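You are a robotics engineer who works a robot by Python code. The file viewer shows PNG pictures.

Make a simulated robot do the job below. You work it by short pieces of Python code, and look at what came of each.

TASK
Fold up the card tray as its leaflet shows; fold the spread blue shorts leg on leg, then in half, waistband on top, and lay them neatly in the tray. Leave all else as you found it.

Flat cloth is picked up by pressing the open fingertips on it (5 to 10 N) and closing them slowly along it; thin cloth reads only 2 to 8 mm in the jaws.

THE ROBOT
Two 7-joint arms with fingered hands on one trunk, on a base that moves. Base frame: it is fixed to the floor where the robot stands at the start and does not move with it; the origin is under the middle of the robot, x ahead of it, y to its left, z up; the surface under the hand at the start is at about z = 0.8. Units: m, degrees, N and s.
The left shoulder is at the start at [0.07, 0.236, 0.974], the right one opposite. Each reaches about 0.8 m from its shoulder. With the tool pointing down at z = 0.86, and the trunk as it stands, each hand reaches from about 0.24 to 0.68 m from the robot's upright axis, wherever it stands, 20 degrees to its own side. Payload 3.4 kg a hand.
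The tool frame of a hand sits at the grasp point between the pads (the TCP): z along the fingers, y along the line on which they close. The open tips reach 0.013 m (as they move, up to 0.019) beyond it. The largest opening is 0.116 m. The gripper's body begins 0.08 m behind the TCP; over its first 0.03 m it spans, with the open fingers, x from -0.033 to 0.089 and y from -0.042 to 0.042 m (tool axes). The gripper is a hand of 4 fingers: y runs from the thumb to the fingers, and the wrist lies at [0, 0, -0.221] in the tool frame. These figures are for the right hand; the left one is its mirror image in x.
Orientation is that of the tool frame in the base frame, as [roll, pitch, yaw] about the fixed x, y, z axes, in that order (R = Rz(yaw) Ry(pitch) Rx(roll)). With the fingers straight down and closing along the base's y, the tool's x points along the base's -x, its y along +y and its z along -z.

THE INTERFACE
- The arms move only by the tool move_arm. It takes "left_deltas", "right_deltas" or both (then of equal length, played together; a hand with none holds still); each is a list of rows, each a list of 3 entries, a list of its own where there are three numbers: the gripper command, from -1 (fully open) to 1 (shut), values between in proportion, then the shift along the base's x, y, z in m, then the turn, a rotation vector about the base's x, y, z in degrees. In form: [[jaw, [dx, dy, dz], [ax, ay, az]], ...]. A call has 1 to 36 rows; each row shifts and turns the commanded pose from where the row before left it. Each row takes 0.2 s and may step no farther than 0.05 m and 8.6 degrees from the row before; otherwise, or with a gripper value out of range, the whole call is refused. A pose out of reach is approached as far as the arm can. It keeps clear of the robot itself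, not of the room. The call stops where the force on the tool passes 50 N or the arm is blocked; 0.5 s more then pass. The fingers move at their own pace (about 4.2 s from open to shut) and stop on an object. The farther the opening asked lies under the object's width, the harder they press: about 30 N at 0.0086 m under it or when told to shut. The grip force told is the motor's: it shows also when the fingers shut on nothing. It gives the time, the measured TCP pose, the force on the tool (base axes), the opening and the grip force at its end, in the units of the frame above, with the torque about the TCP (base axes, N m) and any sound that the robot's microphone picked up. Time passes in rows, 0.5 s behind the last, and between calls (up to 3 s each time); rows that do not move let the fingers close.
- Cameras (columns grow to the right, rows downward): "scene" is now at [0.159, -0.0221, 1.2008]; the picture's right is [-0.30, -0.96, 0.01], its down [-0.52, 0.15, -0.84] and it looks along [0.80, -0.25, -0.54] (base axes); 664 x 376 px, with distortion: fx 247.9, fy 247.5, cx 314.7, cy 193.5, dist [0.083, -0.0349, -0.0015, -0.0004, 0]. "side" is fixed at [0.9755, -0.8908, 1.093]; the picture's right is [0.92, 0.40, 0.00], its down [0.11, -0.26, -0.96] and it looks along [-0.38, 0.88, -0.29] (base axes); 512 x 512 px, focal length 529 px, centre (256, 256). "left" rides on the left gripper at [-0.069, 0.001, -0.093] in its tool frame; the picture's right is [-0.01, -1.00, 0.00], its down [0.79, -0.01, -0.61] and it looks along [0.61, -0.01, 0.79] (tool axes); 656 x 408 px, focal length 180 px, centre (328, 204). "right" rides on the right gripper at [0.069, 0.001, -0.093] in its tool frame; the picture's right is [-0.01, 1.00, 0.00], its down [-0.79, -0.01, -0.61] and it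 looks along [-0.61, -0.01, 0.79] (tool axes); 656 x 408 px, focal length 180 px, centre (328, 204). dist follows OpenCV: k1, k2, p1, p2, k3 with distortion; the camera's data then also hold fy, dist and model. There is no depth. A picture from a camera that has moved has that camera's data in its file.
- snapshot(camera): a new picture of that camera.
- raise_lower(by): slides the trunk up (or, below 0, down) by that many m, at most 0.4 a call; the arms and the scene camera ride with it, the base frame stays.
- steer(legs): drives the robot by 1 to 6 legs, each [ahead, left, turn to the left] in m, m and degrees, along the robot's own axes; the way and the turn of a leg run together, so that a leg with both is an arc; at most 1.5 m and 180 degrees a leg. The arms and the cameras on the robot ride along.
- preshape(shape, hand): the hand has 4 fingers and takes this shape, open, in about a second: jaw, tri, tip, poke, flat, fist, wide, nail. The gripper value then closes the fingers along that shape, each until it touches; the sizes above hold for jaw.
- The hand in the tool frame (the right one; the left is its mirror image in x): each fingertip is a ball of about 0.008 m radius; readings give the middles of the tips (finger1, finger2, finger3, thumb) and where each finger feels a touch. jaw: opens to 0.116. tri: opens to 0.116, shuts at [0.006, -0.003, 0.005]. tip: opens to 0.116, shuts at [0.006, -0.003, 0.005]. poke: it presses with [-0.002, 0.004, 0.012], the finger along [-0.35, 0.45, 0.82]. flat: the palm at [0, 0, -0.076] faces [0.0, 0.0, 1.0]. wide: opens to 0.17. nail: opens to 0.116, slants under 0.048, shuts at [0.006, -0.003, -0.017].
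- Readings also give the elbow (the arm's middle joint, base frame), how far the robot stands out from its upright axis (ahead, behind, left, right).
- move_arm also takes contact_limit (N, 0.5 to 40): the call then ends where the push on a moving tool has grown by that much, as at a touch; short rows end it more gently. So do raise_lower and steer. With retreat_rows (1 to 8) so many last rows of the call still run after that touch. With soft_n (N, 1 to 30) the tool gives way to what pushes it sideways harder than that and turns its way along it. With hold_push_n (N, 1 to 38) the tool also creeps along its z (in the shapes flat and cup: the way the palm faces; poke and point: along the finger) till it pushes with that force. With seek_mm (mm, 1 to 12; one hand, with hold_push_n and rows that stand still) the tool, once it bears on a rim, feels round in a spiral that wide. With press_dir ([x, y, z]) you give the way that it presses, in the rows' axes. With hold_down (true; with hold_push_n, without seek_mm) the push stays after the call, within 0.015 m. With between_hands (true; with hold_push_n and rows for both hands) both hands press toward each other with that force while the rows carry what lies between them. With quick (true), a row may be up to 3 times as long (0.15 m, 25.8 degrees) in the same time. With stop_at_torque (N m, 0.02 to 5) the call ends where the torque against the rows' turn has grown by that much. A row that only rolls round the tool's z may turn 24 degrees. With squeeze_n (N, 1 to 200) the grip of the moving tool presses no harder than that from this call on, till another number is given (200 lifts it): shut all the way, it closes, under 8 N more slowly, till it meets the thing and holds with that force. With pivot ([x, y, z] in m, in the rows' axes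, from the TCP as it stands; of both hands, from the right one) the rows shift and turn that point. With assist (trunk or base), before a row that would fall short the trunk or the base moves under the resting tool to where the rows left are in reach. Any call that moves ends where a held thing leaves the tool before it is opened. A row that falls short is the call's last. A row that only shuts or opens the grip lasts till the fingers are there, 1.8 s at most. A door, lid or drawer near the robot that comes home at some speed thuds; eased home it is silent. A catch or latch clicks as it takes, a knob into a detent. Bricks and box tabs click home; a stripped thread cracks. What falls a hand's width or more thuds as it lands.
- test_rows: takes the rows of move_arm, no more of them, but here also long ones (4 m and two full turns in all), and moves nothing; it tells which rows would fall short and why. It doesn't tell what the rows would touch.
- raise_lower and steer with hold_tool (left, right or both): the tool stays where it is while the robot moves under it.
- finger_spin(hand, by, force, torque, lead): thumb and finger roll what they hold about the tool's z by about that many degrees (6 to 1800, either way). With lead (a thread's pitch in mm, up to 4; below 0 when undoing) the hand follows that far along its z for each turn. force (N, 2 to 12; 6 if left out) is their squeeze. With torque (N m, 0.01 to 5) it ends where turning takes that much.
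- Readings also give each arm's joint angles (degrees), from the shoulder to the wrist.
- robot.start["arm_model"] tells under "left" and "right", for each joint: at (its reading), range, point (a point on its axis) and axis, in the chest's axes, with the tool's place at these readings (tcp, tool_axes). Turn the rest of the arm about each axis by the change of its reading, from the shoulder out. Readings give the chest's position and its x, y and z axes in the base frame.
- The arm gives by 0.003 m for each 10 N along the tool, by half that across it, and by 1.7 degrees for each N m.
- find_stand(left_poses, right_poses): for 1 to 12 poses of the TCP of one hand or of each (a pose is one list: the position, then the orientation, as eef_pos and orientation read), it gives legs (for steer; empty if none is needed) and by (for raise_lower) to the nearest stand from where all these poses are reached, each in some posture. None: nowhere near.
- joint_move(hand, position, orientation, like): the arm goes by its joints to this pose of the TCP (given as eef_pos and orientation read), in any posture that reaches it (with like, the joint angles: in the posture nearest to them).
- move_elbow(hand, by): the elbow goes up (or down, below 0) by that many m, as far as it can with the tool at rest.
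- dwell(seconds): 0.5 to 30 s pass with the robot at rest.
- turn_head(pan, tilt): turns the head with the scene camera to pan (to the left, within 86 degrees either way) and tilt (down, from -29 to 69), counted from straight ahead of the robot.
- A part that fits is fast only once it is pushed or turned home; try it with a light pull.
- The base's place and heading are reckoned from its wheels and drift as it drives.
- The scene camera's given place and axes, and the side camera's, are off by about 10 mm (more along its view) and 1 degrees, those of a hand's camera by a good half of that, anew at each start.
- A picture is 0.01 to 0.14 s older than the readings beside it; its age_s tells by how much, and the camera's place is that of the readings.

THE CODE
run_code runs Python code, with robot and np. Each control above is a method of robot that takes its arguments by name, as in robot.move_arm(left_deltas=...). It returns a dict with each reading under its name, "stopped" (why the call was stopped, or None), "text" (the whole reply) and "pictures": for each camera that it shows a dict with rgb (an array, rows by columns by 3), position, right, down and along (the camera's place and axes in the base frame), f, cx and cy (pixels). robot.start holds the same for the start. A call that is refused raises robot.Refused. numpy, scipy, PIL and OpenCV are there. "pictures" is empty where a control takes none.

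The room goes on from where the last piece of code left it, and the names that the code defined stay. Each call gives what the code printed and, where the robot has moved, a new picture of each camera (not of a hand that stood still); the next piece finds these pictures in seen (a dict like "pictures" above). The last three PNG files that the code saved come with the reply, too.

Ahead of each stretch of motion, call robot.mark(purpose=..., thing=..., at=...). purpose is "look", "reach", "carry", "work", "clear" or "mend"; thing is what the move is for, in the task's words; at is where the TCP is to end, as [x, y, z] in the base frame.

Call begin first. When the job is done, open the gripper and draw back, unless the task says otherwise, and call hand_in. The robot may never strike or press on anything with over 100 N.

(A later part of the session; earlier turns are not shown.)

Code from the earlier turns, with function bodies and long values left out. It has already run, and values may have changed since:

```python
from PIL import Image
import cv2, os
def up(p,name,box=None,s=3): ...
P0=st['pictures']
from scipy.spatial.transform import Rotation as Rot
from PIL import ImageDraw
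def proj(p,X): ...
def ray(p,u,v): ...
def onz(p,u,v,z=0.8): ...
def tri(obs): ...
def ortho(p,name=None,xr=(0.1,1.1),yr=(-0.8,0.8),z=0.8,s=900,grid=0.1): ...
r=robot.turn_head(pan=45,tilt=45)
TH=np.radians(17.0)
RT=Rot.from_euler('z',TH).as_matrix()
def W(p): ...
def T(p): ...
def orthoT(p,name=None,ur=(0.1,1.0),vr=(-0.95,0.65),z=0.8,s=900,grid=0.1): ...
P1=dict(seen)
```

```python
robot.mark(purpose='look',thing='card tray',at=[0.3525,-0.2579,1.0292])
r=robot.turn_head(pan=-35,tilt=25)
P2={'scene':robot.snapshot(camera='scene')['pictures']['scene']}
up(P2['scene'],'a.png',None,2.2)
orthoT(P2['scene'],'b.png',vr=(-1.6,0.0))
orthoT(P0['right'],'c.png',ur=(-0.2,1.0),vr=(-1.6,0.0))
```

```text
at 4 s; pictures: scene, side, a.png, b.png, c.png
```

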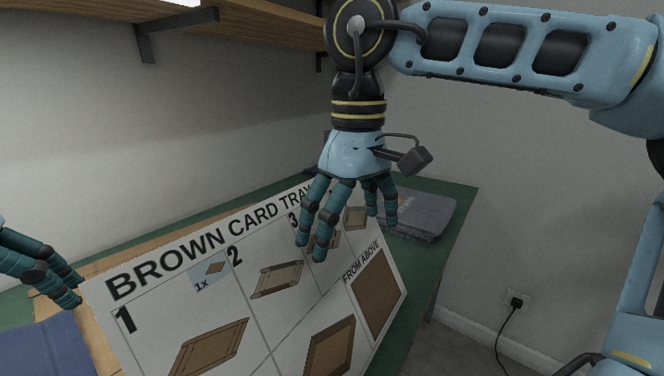

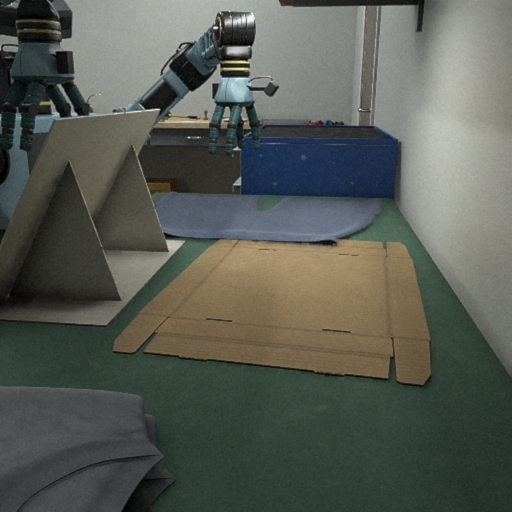

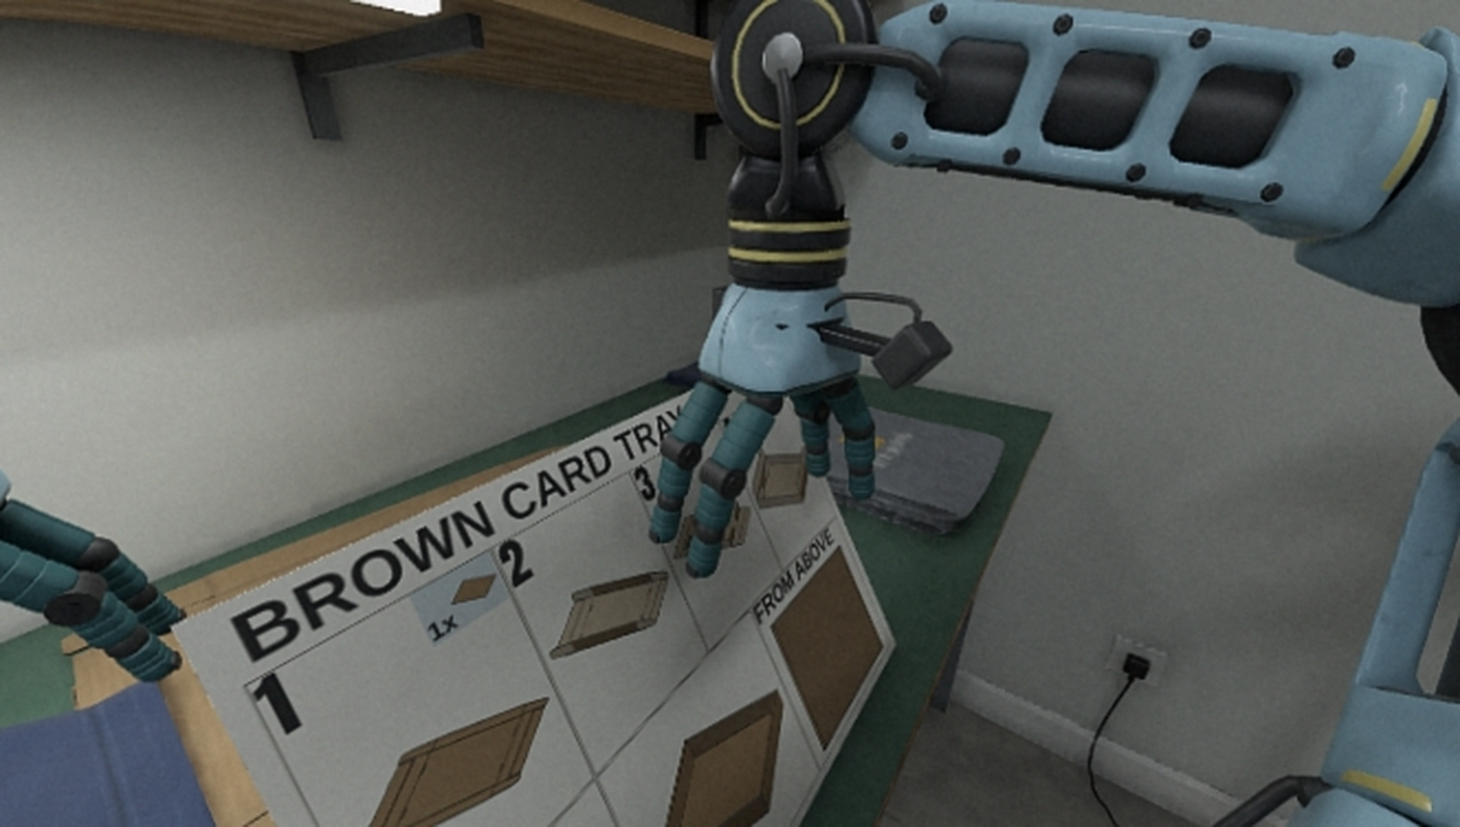

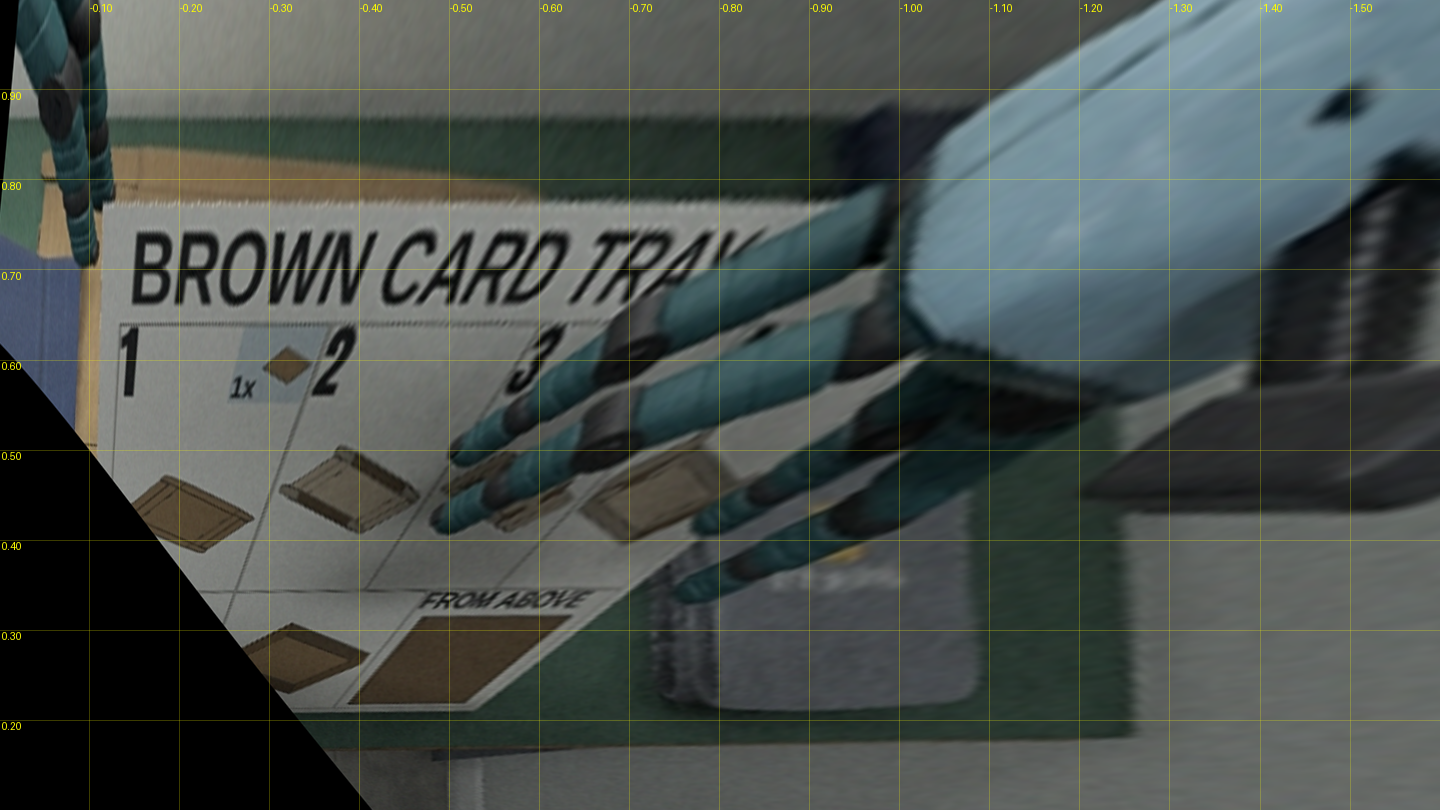

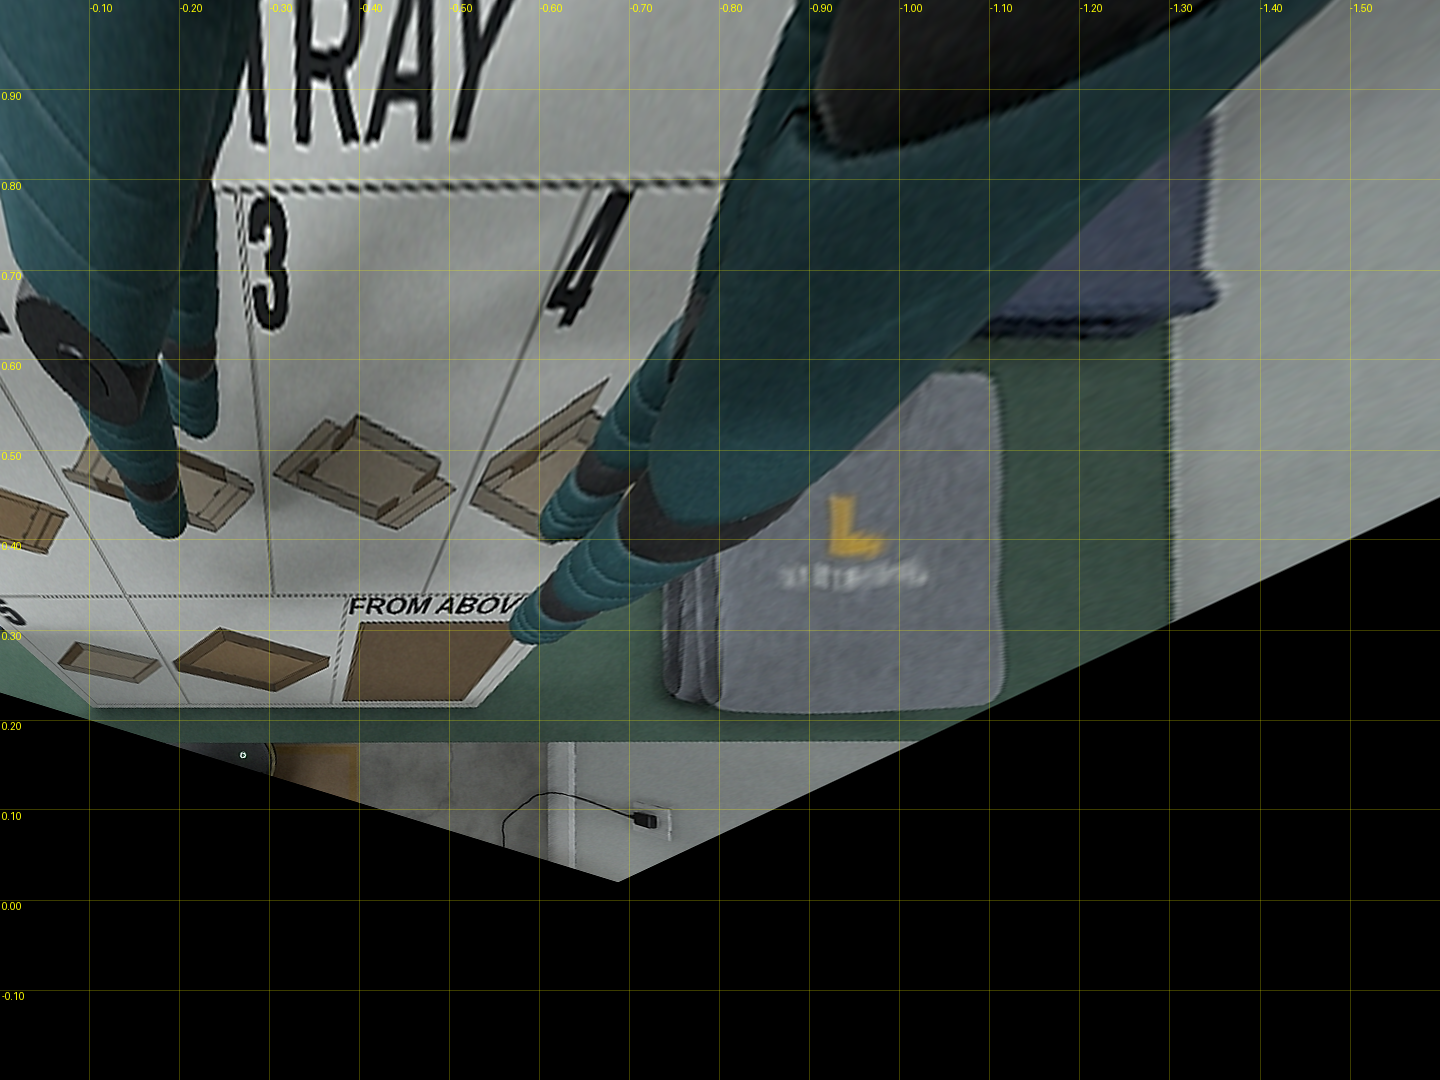

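```python
def onplaneT(p,u,v,axis,val):
    d=T(ray(p,u,v)); o=T(p['position']); t=(val-o[axis])/d[axis]; return o+t*d
np.set_printoptions(precision=4,suppress=True)
s=P2['scene']
print('bracket bottom',onplaneT(s,149,63,0,0.87),'top',onplaneT(s,134,25,0,0.87))
b=onplaneT(s,149,63,0,0.87)
print('bracket front',onplaneT(s,217,20,1,b[1]),onplaneT(s,217,7,1,b[1]))
print('shelf edge',[onplaneT(s,u,v,2,1.33) for u,v in [(240,10),(320,28)]])
s=P0['side']
print('side bracket',onplaneT(s,420,31,0,0.88))
b=onplaneT(s,420,31,0,0.88)
print(onplaneT(s,292,6,1,b[1]),onplaneT(s,280,5,1,b[1]))
print('cab side',[onplaneT(s,u,v,1,0.45) for u,v in [(242,138.5),(398,139.5),(241,194),(395,198)]])
s=P1['scene']
print('cab scene',[onplaneT(s,u,v,1,0.45) for u,v in [(303,38),(304,97),(250,58)]])
print([onplaneT(s,u,v,2,0.975) for u,v in [(303,38),(3,48),(130,18)]])
print([onplaneT(P0['side'],u,v,2,0.975) for u,v in [(261,125),(374,126)]])
up(P1['scene'],'a.png',(0,0,340,280),4)
up(P0['side'],'b.png',(90,290,450,400),4.4)
up(P0['left'],'c.png',(0,130,420,408),3.4)
```

```text
bracket bottom [ 0.87   -0.3978  1.2293] top [ 0.87   -0.387   1.3033]
bracket front [ 0.5718 -0.3978  1.2918] [ 0.5667 -0.3978  1.3085]
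shelf edge [array([ 0.6484, -0.5083,  1.33  ]), array([ 0.6384, -0.7727,  1.33  ])]
side bracket [0.88   0.1034 1.2302]
[0.6083 0.1034 1.2834] [0.5825 0.1034 1.2858]
cab side [array([0.4493, 0.45  , 0.9798]), array([0.9013, 0.45  , 0.9806]), array([0.445 , 0.45  , 0.8139]), array([0.9053, 0.45  , 0.811 ])]
cab scene [array([0.8545, 0.45  , 0.9713]), array([0.8483, 0.45  , 0.8056]), array([0.6172, 0.45  , 0.9855])]
[array([0.8419, 0.4427, 0.975 ]), array([0.4027, 1.0524, 0.975 ]), array([0.7441, 1.035 , 0.975 ])]
[array([0.4068, 1.3928, 0.975 ]), array([0.9221, 1.3568, 0.975 ])]
at 4 s; pictures: a.png, b.png, c.png
```

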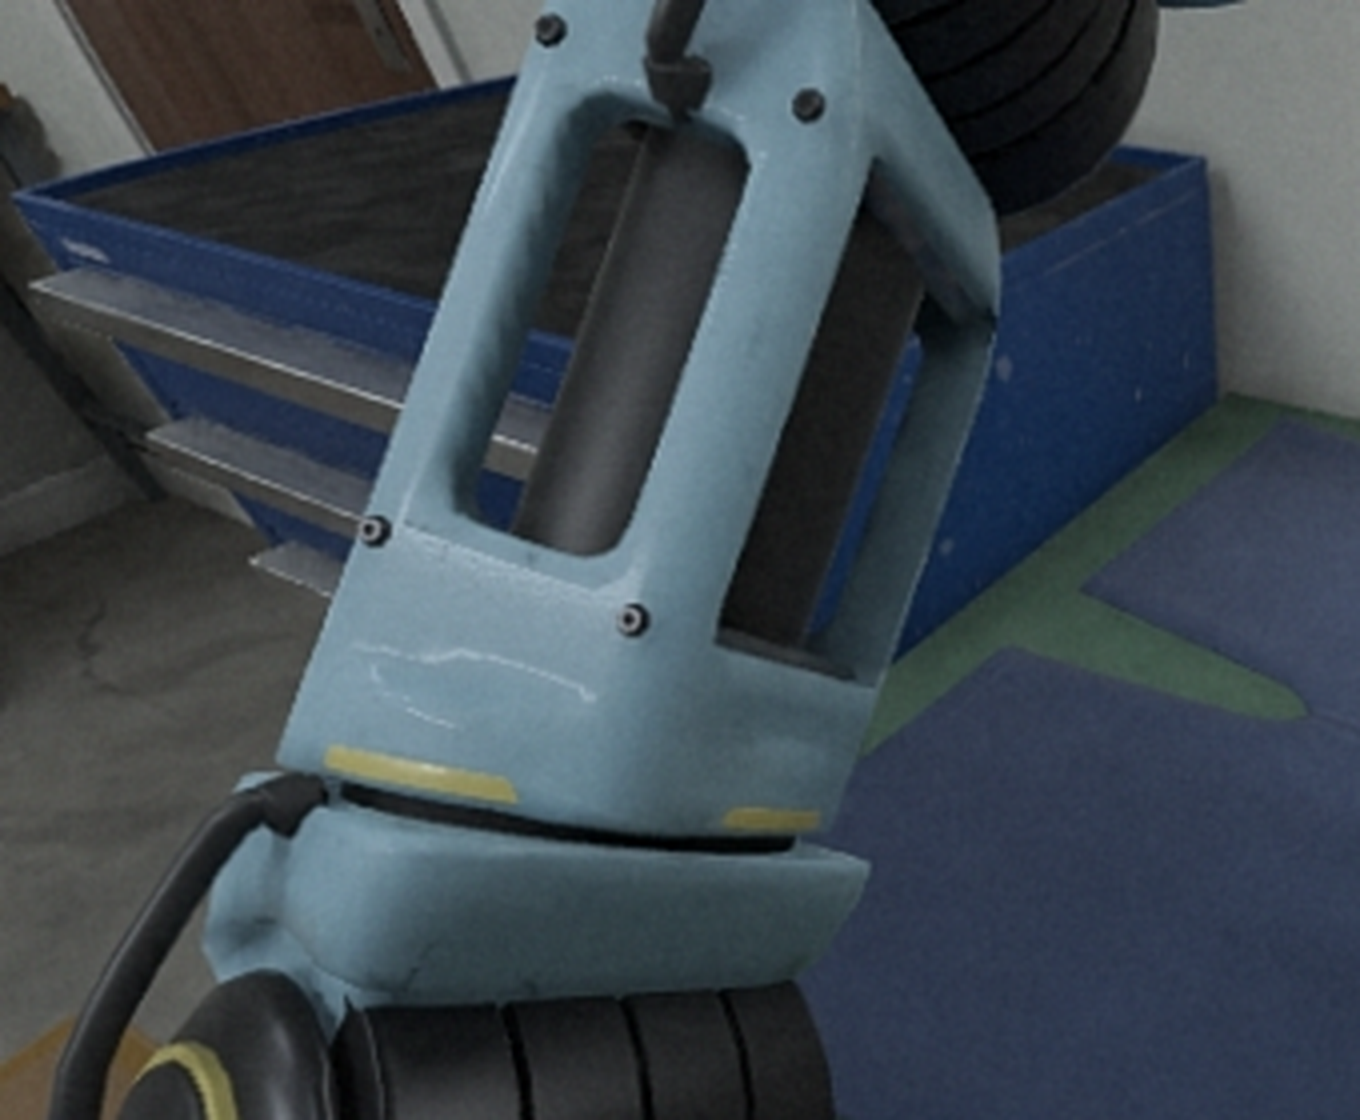

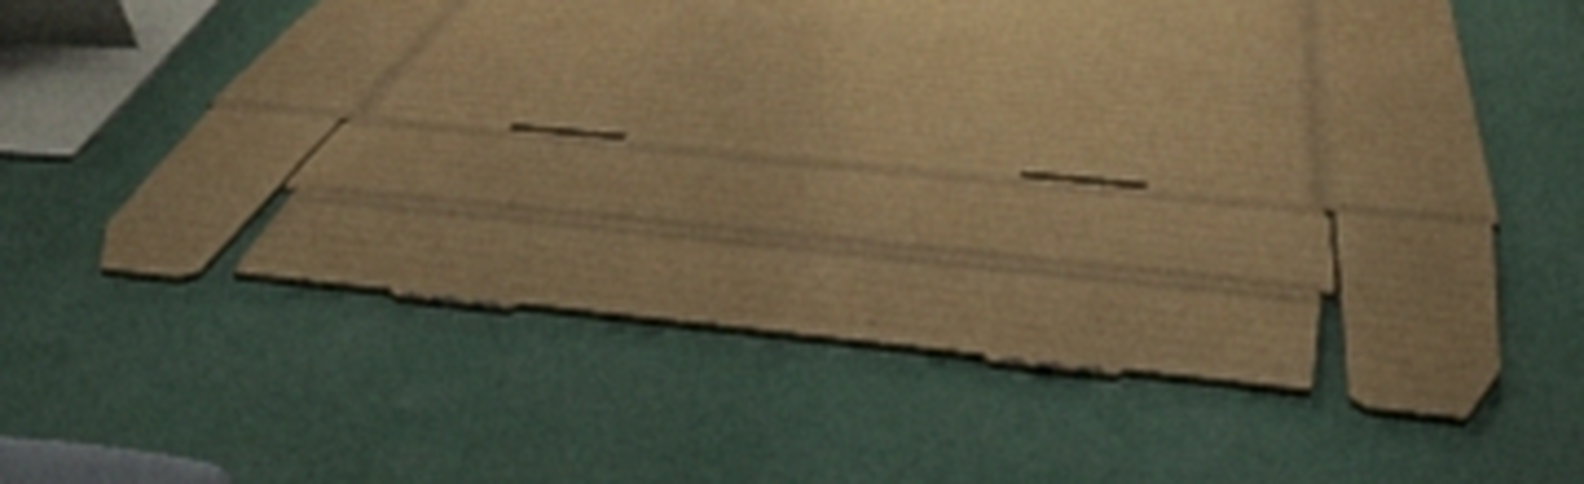

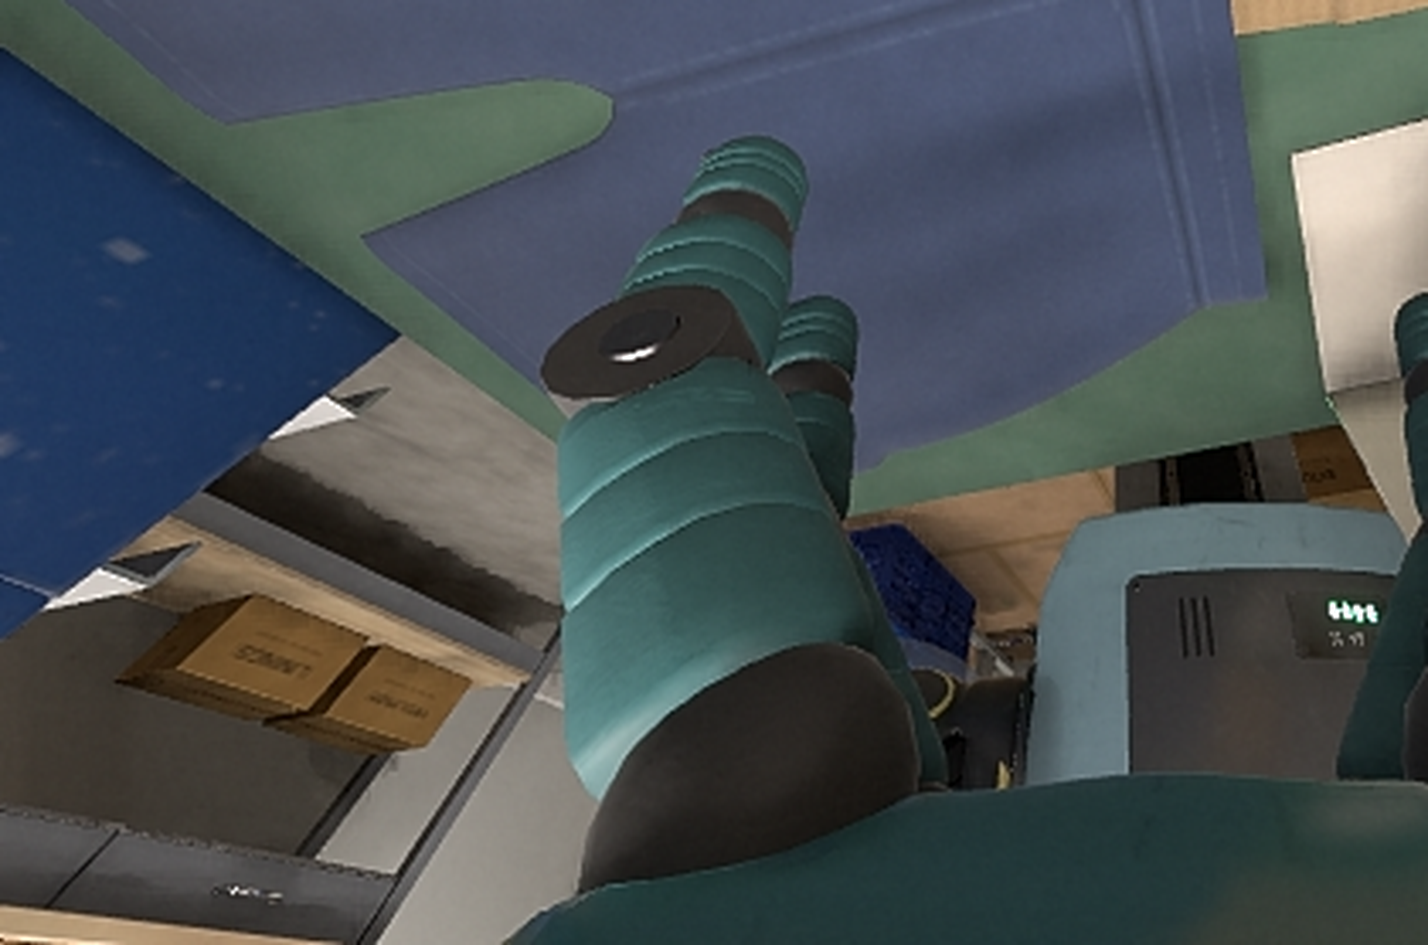

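```python
from scipy.spatial.transform import Slerp
from scipy.optimize import least_squares
AM=robot.start['arm_model']
LAST=[r]
def S(): return LAST[0]
def pose(h,r=None):
    r=r or S()
    return T(r[h+'_eef_pos']), RT.T@Rot.from_euler('xyz',r[h+'_orientation'],degrees=True).as_matrix()
def ori(z,x):
    z=np.array(z,float);z/=np.linalg.norm(z);x=np.array(x,float);x-=z*(x@z);x/=np.linalg.norm(x)
    return np.stack([x,np.cross(z,x),z],1)
def rv(ax,deg):
    ax=np.array(ax,float); return Rot.from_rotvec(ax/np.linalg.norm(ax)*np.radians(deg)).as_matrix()
def fk(h,q):
    m=AM[h];R=np.eye(3);t=np.zeros(3);pts=[]
    for i in range(7):
        a=np.array(m['axis'][i]);p=np.array(m['point'][i]);pts.append(R@p+t)
        Ri=rv(a,q[i]-m['at'][i]); t=t+R@(p-Ri@p);R=R@Ri
    return R@np.array(m['tcp'])+t,R@np.array(m['tool_axes']).T,np.array(pts)
def ik(h,p,R,stand,q0=None,tries=1):
    # stand=(u,v,heading deg in table frame, chest z); p,R in table frame
    Rc=rv([0,0,1],stand[2]);c=np.array([stand[0],stand[1],stand[3]])+Rc@[0.013,0.008,0]
    pc=Rc.T@(np.array(p)-c);Rr=Rc.T@R
    lo,hi=np.array(AM[h]['range']).T
    q0=np.array(q0 if q0 is not None else S()[h+'_joint angles'],float)
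    best=None
    for k in range(tries):
        qs=np.clip(q0+(np.random.randn(7)*40 if k else 0),lo+1,hi-1)
        def f(q):
            a,b,_=fk(h,q);return np.r_[(a-pc)*1000,Rot.from_matrix(b@Rr.T).as_rotvec()*200,(q-q0)*0.003]
        s=least_squares(f,qs,bounds=(lo,hi),max_nfev=80)
        e=np.linalg.norm(s.fun[:6])
        if best is None or e<best[0]-0.5: best=(e,s.x)
        if e<1: break
    pts=fk(h,best[1])[2]@Rc.T+c
    return round(best[0],1),np.round(best[1]),np.round(pts[3],3),np.round(pts[5],3)
def show(r,hands=('left','right')):
    LAST[0]=r
    print('t',r['time'],'stopped:',r['stopped'])
    for h in hands:
        p,R=pose(h,r)
        print(' ',h,'p',np.round(p,4),'z',np.round(R[:,2],2),'x',np.round(R[:,0],2),'F',np.round(T(r[h+'_wrist_force']),1),'w',r[h+'_grip_width'],'g',r[h+'_grasp_force'],'q',np.round(r[h+'_joint angles']).astype(int).tolist(),'el',np.round(T(r[h+'_elbow']),2))
    known=set(robot.start.keys())
    for k in r:
        if k not in known: print('  ',k,':',r[k])
    for l in r['text'].split('\n'):
        if ':' not in l or l.split(':')[0] not in r: print('  >',l)
JAW={'left':-1.0,'right':-1.0}
def jw(w): return float(np.clip(1-2*w/0.116,-1,1))
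def path(h,wps,vmax=0.035,wmax=7.0,n=None,ease=True,start=None,blend=0.0):
    # wps: list of (pos,R,jaw) in table frame; None keeps the previous value
    p,R=start or pose(h);P=[p];Rs=[R];J=[JAW[h]]
    for w in wps:
        w=list(w)+[None]*(3-len(w))
        P.append(np.array(w[0],float) if w[0] is not None else P[-1]);Rs.append(w[1] if w[1] is not None else Rs[-1]);J.append(w[2] if w[2] is not None else J[-1])
    P=np.array(P);RR=Rot.from_matrix(np.array(Rs))
    c=[max(np.linalg.norm(P[i+1]-P[i])/vmax,np.degrees((RR[i+1]*RR[i].inv()).magnitude())/wmax,1e-3) for i in range(len(P)-1)]
    s=np.r_[0,np.cumsum(c)];L=s[-1]
    need=int(np.ceil(L+(1.5 if ease and L>2 else 0)))
    n=max(n or 0,need,1)
    w=np.ones(n)
    if ease and L>2 and n>=4: w[0]=w[-1]=0.45;w[1]=w[-2]=0.85
    t=np.clip(np.r_[0,np.cumsum(w)]/w.sum()*L,0,L)
    pp=np.stack([np.interp(t,s,P[:,k]) for k in range(3)],1)
    for _ in range(int(blend)): pp[1:-1]=0.25*pp[:-2]+0.5*pp[1:-1]+0.25*pp[2:]
    rr=Slerp(s,RR)(t)
    jj=[J[min(np.searchsorted(s,x-1e-9),len(J)-1)] for x in t]
    return [[float(jj[i+1]),W(pp[i+1]-pp[i]).tolist(),W(np.degrees((rr[i+1]*rr[i].inv()).as_rotvec())).tolist()] for i in range(n)]
def still(h,n,j=None): return [[JAW[h] if j is None else j,[0,0,0],[0,0,0]] for _ in range(n)]
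def rows2(L=None,R=None,**k):
    n=max(len(path(h,w,**k)) for h,w in (('left',L),('right',R)) if w)
    k['n']=n
    return {h+'_deltas':path(h,w,**k) for h,w in (('left',L),('right',R)) if w}
def play(d,quiet=False,**kw):
    n=len(next(iter(d.values())))
    for i in range(0,n,36):
        r=robot.move_arm(**{k:v[i:i+36] for k,v in d.items()},**kw);LAST[0]=r
        for k,v in d.items(): JAW[k[:-7]]=v[i:i+36][-1][0]
        if r['stopped']: break
    if not quiet: show(r,[k[:-7] for k in d])
    return r
def go(L=None,R=None,opts={},**k): return play(rows2(L,R,**k),**opts)
def test(L=None,R=None,**k):
    d=rows2(L,R,**k);print(len(next(iter(d.values()))),'rows:',robot.test_rows(**{a:b[:36] for a,b in d.items()})['text'])
def mark(p,t,at): robot.mark(purpose=p,thing=t,at=[float(x) for x in W(at)])
def stand():
    x,y,hd=S()['robot x, y, heading'];p=T([x,y,0]);return (p[0],p[1],hd-np.degrees(TH),S()['chest position'][2])
show(r)
print(stand())
for h in ('left','right'): print(ik(h,*pose(h),stand()))
a=np.radians(27)
Rleaf=ori([-np.sin(a),0,-np.cos(a)],[0,-1,0])
for cz in (1.15,1.23,1.3):
    print(cz,ik('right',[0.35,-0.315,1.047],Rleaf,(0,0,-17,cz),q0=[30,80,40,90,-30,90,20],tries=3))
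for st_ in [(-0.1,0.45,90,1.43),(-0.1,0.55,60,1.43),(-0.08,0.6,45,1.43)]:
    Rr=rv([0,0,1],90)@Rleaf
    print(st_,ik('right',[0.61,0.66,1.22],Rr,st_,q0=[30,80,40,90,-30,90,20],tries=3))
```

```text
t 3.6 stopped: None
  left p [ 0.4978 -0.0363  0.9904] z [-0. -0. -1.] x [-0.96  0.29  0.  ] F [-0.1 -0.4  0.2] w 0.1159 g 0.2 q [137, 21, -115, 76, -48, 97, -42] el [0.34 0.22 1.16]
  right p [ 0.2623 -0.3491  1.0287] z [ 0.  0. -1.] x [-0.96  0.29  0.  ] F [0.  0.1 1.1] w 0.1159 g 0.0 q [1, 134, 32, 108, -38, 99, 125] el [-0.04 -0.43  1.18]
(np.float64(-0.00391841081320279), np.float64(-0.00016142087527782004), np.float64(-17.1), 0.9771)
(np.float64(0.0), array([ 135.,   22., -115.,   74.,  -48.,   97.,  -44.]), array([0.343, 0.22 , 1.157]), array([ 0.498, -0.036,  1.212]))
(np.float64(0.0), array([ -2., 137.,  33., 105., -37.,  99., 124.]), array([-0.025, -0.424,  1.182]), array([ 0.262, -0.349,  1.25 ]))
1.15 (np.float64(0.0), array([-59., 147.,  63.,  85., -51., 108.,  29.]), array([ 0.169, -0.431,  1.261]), array([ 0.451, -0.315,  1.244]))
1.23 (np.float64(0.0), array([-65., 147.,  58.,  88., -55.,  98.,  28.]), array([ 0.18 , -0.435,  1.316]), array([ 0.451, -0.315,  1.244]))
1.3 (np.float64(0.0), array([ 74.,  37., -78.,  87., -87., 115.,  35.]), array([ 0.177, -0.45 ,  1.238]), array([ 0.451, -0.315,  1.244]))
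(-0.1, 0.45, 90, 1.43) (np.float64(0.0), array([ -1., 106., -30.,  59., -77.,  95., -38.]), array([0.402, 0.549, 1.486]), array([0.61 , 0.761, 1.417]))
(-0.1, 0.55, 60, 1.43) (np.float64(0.0), array([-60., 133.,  22.,  55., -63.,  91., -40.]), array([0.397, 0.559, 1.501]), array([0.61 , 0.761, 1.417]))
(-0.08, 0.6, 45, 1.43) (np.float64(0.0), array([  82.,   41.,  -76.,   51., -118.,  115.,  -41.]), array([0.408, 0.533, 1.403]), array([0.61 , 0.761, 1.417]))
at 4 s; pictures: none, as the robot has not moved
```

```python
mark('reach','leaflet',[0.262,-0.349,1.029])
r=robot.raise_lower(by=0.27,hold_tool='both');show(r)
r=robot.turn_head(pan=-10,tilt=45);LAST[0]=r
print(stand())
a=np.radians(27);ax=Rleaf[:,2]
top=np.array([0.362,-0.315,1.07])
test(L=[([0.33,0.15,1.0],None)],R=[([0.27,-0.34,1.115],ori([0,0,-1],[-0.8,-0.6,0]),jw(0.07)),([0.345,-0.32,1.125],ori([-0.2,0,-1],[-0.1,-1,0])),(top-0.03*ax,Rleaf)])
```

```text
t 8.1 stopped: None
  left p [ 0.4977 -0.0362  0.9893] z [-0.  0. -1.] x [-0.96  0.29  0.  ] F [-0.  -0.7  0.3] w 0.1159 g 0.1 q [117, 23, -129, 97, -66, 62, -31] el [0.39 0.22 1.34]
  right p [ 0.2625 -0.3484  1.0279] z [ 0.  0. -1.] x [-0.96  0.29  0.  ] F [ 0.4 -0.4  0.2] w 0.1159 g 0.1 q [-18, 128, 12, 136, -70, 58, 139] el [ 0.01 -0.47  1.4 ]
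(np.float64(-0.00391841081320279), np.float64(-0.00016142087527782004), np.float64(-17.1), 1.2456)
19 rows: left hand would fall short: row 16, 17, 18, 19 (row 16: joint 4 at its end (1 is at the shoulder); short by 0.005 m and 0.0 degrees; the last pose is in reach with the trunk moved by 0.1 m; with assist the robot looks for a place from which the rows are in reach)
right hand would fall short: row 19 (row 19: joint 1, 2 at its end (1 is at the shoulder); short by 0.008 m and 3.0 degrees; another posture of the arm reaches the last pose; with assist the robot looks for a place from which the rows are in reach)
left fingertips at the last pose, as now bent (base frame): [[0.289, 0.304, 0.995], [0.251, 0.304, 0.995], [0.251, 0.172, 0.995], [0.289, 0.172, 0.995]]
right fingertips at the last pose, as now bent (base frame): [[0.396, -0.23, 1.122], [0.385, -0.193, 1.122], [0.498, -0.159, 1.062], [0.509, -0.195, 1.062]]
at 9 s; pictures: scene, side
```

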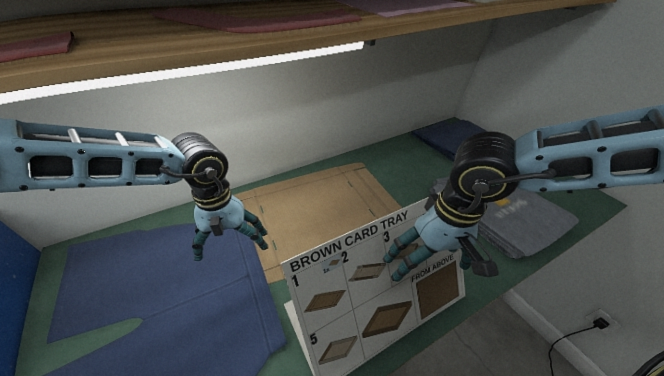

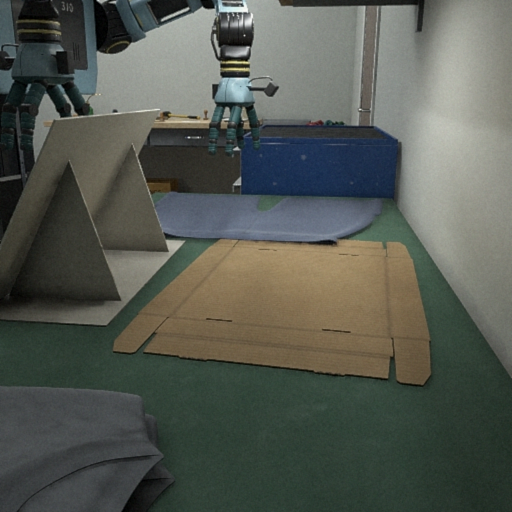

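```python
def chest():
    r=S();return T(r['chest position'])+[0.004,0.002,0],RT.T@np.array(r['chest axes']).T
def fkT(h,q):
    c,Rc=chest();p,R,pts=fk(h,q);return c+Rc@p,Rc@R,pts@Rc.T+c
print(fkT('right',S()['right_joint angles'])[0],pose('right')[0])
P3=dict(seen)
print('TL',T(tri([(P0['scene'],216.3,198.7),(P3['scene'],280.5,262.5),(P0['side'],159.2,109.2)])[0]))
print('TR',T(tri([(P3['scene'],434.5,194.5),(P0['side'],54,118.8)])[0]))
up(P3['scene'],'a.png',(180,140,520,376),4)
Rpre=ori([-0.15,0,-1],[0,-1,0])
for tgt in ([0.30,-0.32,1.15],[0.33,-0.32,1.14]):
  for q0 in ([90,40,-90,95,-75,100,30],[60,50,-60,100,-75,100,30],[110,40,-110,95,-65,95,30]):
    e,q,el,wr=ik('right',tgt,Rpre,stand(),q0=q0);print(tgt,e,q,el,wr)
q1=ik('right',[0.31,-0.32,1.15],Rpre,stand(),q0=[90,40,-90,95,-75,100,30])[1]
qa=np.array(S()['right_joint angles'])
for t in np.linspace(0,1,11):
    p,R,pts=fkT('right',qa+(q1-qa)*t);print(round(t,1),np.round(p,3),np.round(R[:,2],2),np.round(pts[3],2),np.round(pts[5],2))
```

```text
[ 0.2583 -0.3489  1.0272] [ 0.2626 -0.3483  1.0283]
TL [ 0.3604 -0.0998  1.0696]
TR [ 0.3462 -0.456   1.0684]
[0.3, -0.32, 1.15] 0.0 [103.  56. -83. 113. -69. 111.  45.] [ 0.099 -0.498  1.286] [ 0.333 -0.32   1.369]
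[0.3, -0.32, 1.15] 0.0 [ 95.  55. -72. 113. -72. 115.  46.] [ 0.108 -0.497  1.265] [ 0.333 -0.32   1.369]
[0.3, -0.32, 1.15] 0.0 [ 123.   55. -105.  113.  -62.  101.   40.] [ 0.083 -0.491  1.333] [ 0.333 -0.32   1.369]
[0.33, -0.32, 1.14] 0.0 [102.  51. -84. 107. -72. 109.  42.] [ 0.12  -0.489  1.285] [ 0.363 -0.32   1.359]
[0.33, -0.32, 1.14] 0.0 [ 92.  50. -72. 107. -76. 115.  44.] [ 0.129 -0.487  1.258] [ 0.363 -0.32   1.359]
[0.33, -0.32, 1.14] 0.0 [ 121.   50. -106.  107.  -64.   99.   38.] [ 0.105 -0.481  1.335] [ 0.363 -0.32   1.359]
0.0 [ 0.258 -0.349  1.027] [ 0.01  0.   -1.  ] [ 0.02 -0.47  1.4 ] [ 0.26 -0.35  1.25]
0.1 [ 0.259 -0.384  1.047] [ 0.06  0.03 -1.  ] [-0.02 -0.48  1.38] [ 0.25 -0.39  1.27]
0.2 [ 0.256 -0.404  1.059] [ 0.09  0.08 -0.99] [-0.05 -0.49  1.35] [ 0.24 -0.42  1.28]
0.3 [ 0.256 -0.409  1.064] [ 0.12  0.16 -0.98] [-0.07 -0.5   1.31] [ 0.23 -0.44  1.28]
0.4 [ 0.262 -0.402  1.067] [ 0.12  0.24 -0.96] [-0.07 -0.51  1.28] [ 0.23 -0.46  1.28]
0.5 [ 0.271 -0.387  1.071] [ 0.1   0.31 -0.94] [-0.05 -0.51  1.25] [ 0.25 -0.46  1.28]
0.6 [ 0.283 -0.368  1.078] [ 0.06  0.36 -0.93] [-0.02 -0.52  1.23] [ 0.27 -0.45  1.28]
0.7 [ 0.294 -0.347  1.089] [-0.    0.35 -0.94] [ 0.01 -0.52  1.22] [ 0.29 -0.43  1.3 ]
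0.8 [ 0.303 -0.331  1.103] [-0.07  0.29 -0.95] [ 0.05 -0.51  1.23] [ 0.32 -0.39  1.31]
0.9 [ 0.31  -0.32   1.122] [-0.13  0.16 -0.98] [ 0.09 -0.51  1.25] [ 0.34 -0.36  1.34]
1.0 [ 0.316 -0.318  1.146] [-0.17 -0.01 -0.99] [ 0.12 -0.49  1.29] [ 0.35 -0.32  1.36]
at 9 s; pictures: a.png
```

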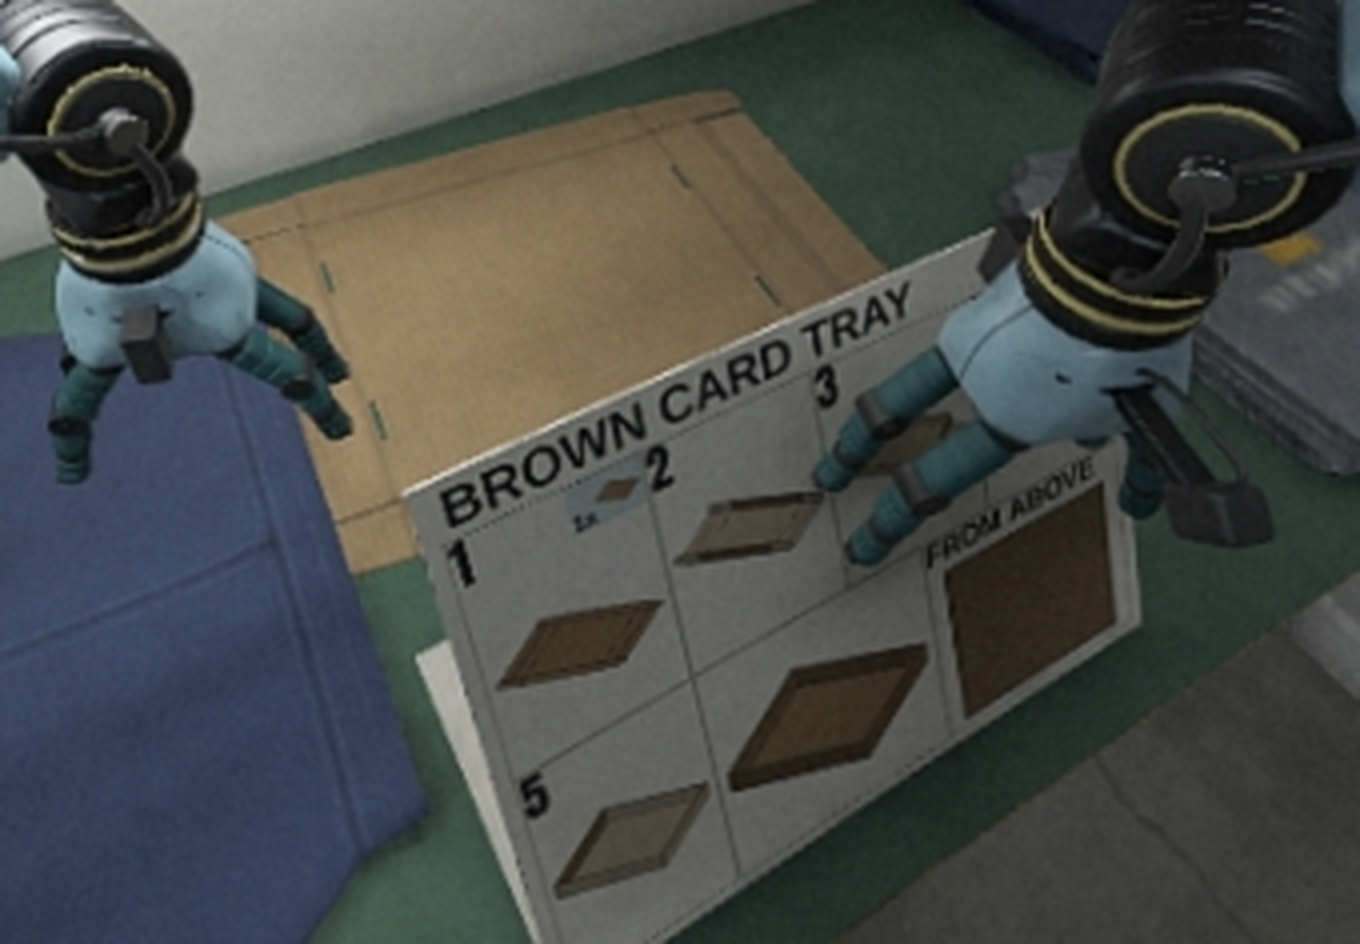

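```python
mark('reach','leaflet',[0.335,-0.315,1.135])
r=go(L=[([0.39,0.12,0.99],None)],R=[([0.255,-0.35,1.145],None,jw(0.06))])
def jmove(h,p,R,like=None):
    kw=dict(hand=h,position=[float(x) for x in W(p)],orientation=[float(x) for x in Rot.from_matrix(RT@R).as_euler('xyz',degrees=True)])
    if like is not None: kw['like']=[float(x) for x in like]
    r=robot.joint_move(**kw);show(r,[h]);return r
q1=ik('right',[0.335,-0.315,1.135],Rpre,stand(),q0=[110,45,-95,100,-70,100,30])[1];print(q1)
qa=np.array(S()['right_joint angles'])
pp=np.array([fkT('right',qa+(q1-qa)*t)[0] for t in np.linspace(0,1,11)]);print(pp.min(0),pp.max(0))
if pp[:,2].min()>1.11 and not r['stopped']: r=jmove('right',[0.335,-0.315,1.135],Rpre,q1)
```

```text
t 12.3 stopped: None
  left p [0.3879 0.12   0.99  ] z [-0. -0. -1.] x [-0.96  0.29  0.  ] F [ 0.1 -0.2  0.1] w 0.1159 g 0.1 q [117, 68, -125, 139, -92, 77, -22] el [0.32 0.41 1.28]
  right p [ 0.2523 -0.3518  1.1443] z [ 0.  0. -1.] x [-0.96  0.28  0.  ] F [ 0.2 -0.2  0.5] w 0.0592 g 0.0 q [1, 124, 16, 132, -54, 79, 132] el [-0.04 -0.47  1.4 ]
   left joints allow a turn about the tool's z of : [140.0, -190.0]
   right joints allow a turn about the tool's z of : [50.0, -310.0]
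[111.  50. -97. 106. -68. 103.  40.]
[ 0.2454 -0.3947  1.1169] [ 0.3393 -0.3066  1.1487]
t 16.1 stopped: None
  right p [ 0.3353 -0.3148  1.1351] z [-0.15 -0.   -0.99] x [-0. -1.  0.] F [ 0.7  0.5 -0.1] w 0.0595 g 0.1 q [112, 54, -96, 110, -68, 103, 40] el [ 0.1  -0.49  1.31]
at 16 s; pictures: scene, right, left, side
```

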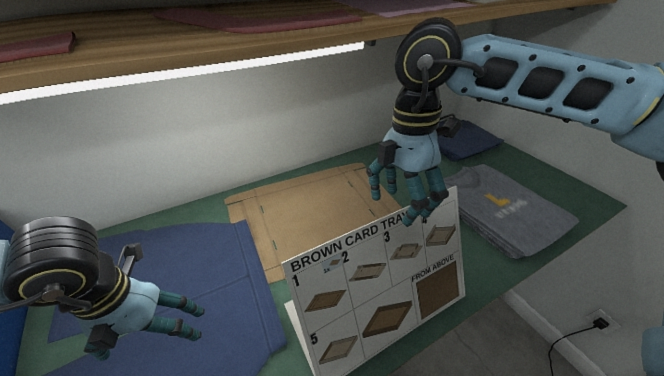

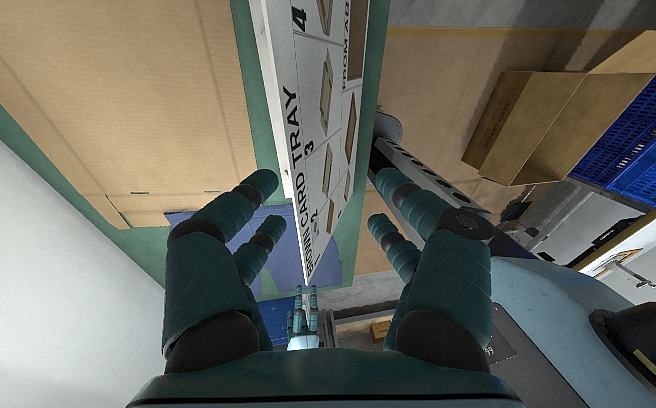

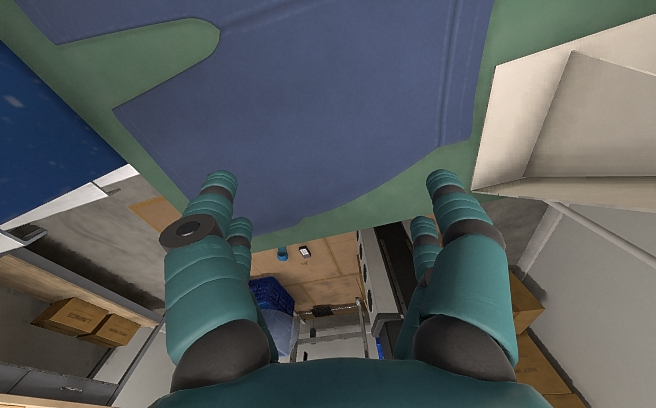

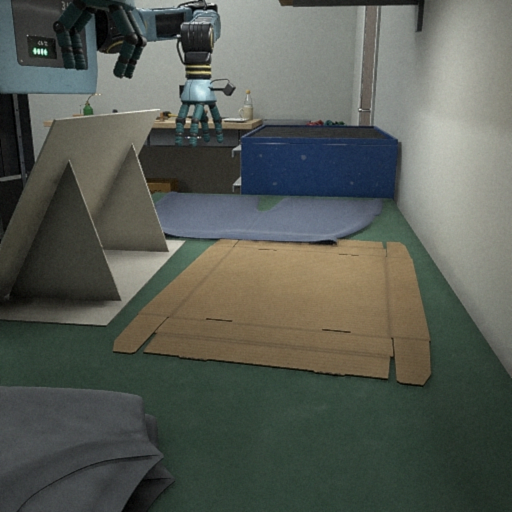

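```python
P4=dict(seen)
orthoT(P4['left'],'a.png',ur=(-1.6,0.6),vr=(-1.4,1.8),z=0,s=420,grid=0.2)
orthoT(P4['right'],'b.png',ur=(-1.6,0.6),vr=(-1.4,1.8),z=0,s=420,grid=0.2)
up(P4['right'],'c.png',None,2.2)
print('TR',tri([(P4['scene'],456,186),(P0['side'],54,118.8)]),T(tri([(P4['scene'],456,186),(P0['side'],54,118.8)])[0]))
print([onplaneT(P4['right'],u,v,2,1.069) for u,v in [(262,0),(285,140),(307,285)]])
```

```text
TR (array([ 0.4908, -0.3825,  1.0696]), [array([1.1, 0.4]), array([1.9, 0.1])]) [ 0.3575 -0.5092  1.0696]
[array([ 0.3636, -0.4142,  1.069 ]), array([ 0.3626, -0.3346,  1.069 ]), array([ 0.3622, -0.1013,  1.069 ])]
at 16 s; pictures: a.png, b.png, c.png
```

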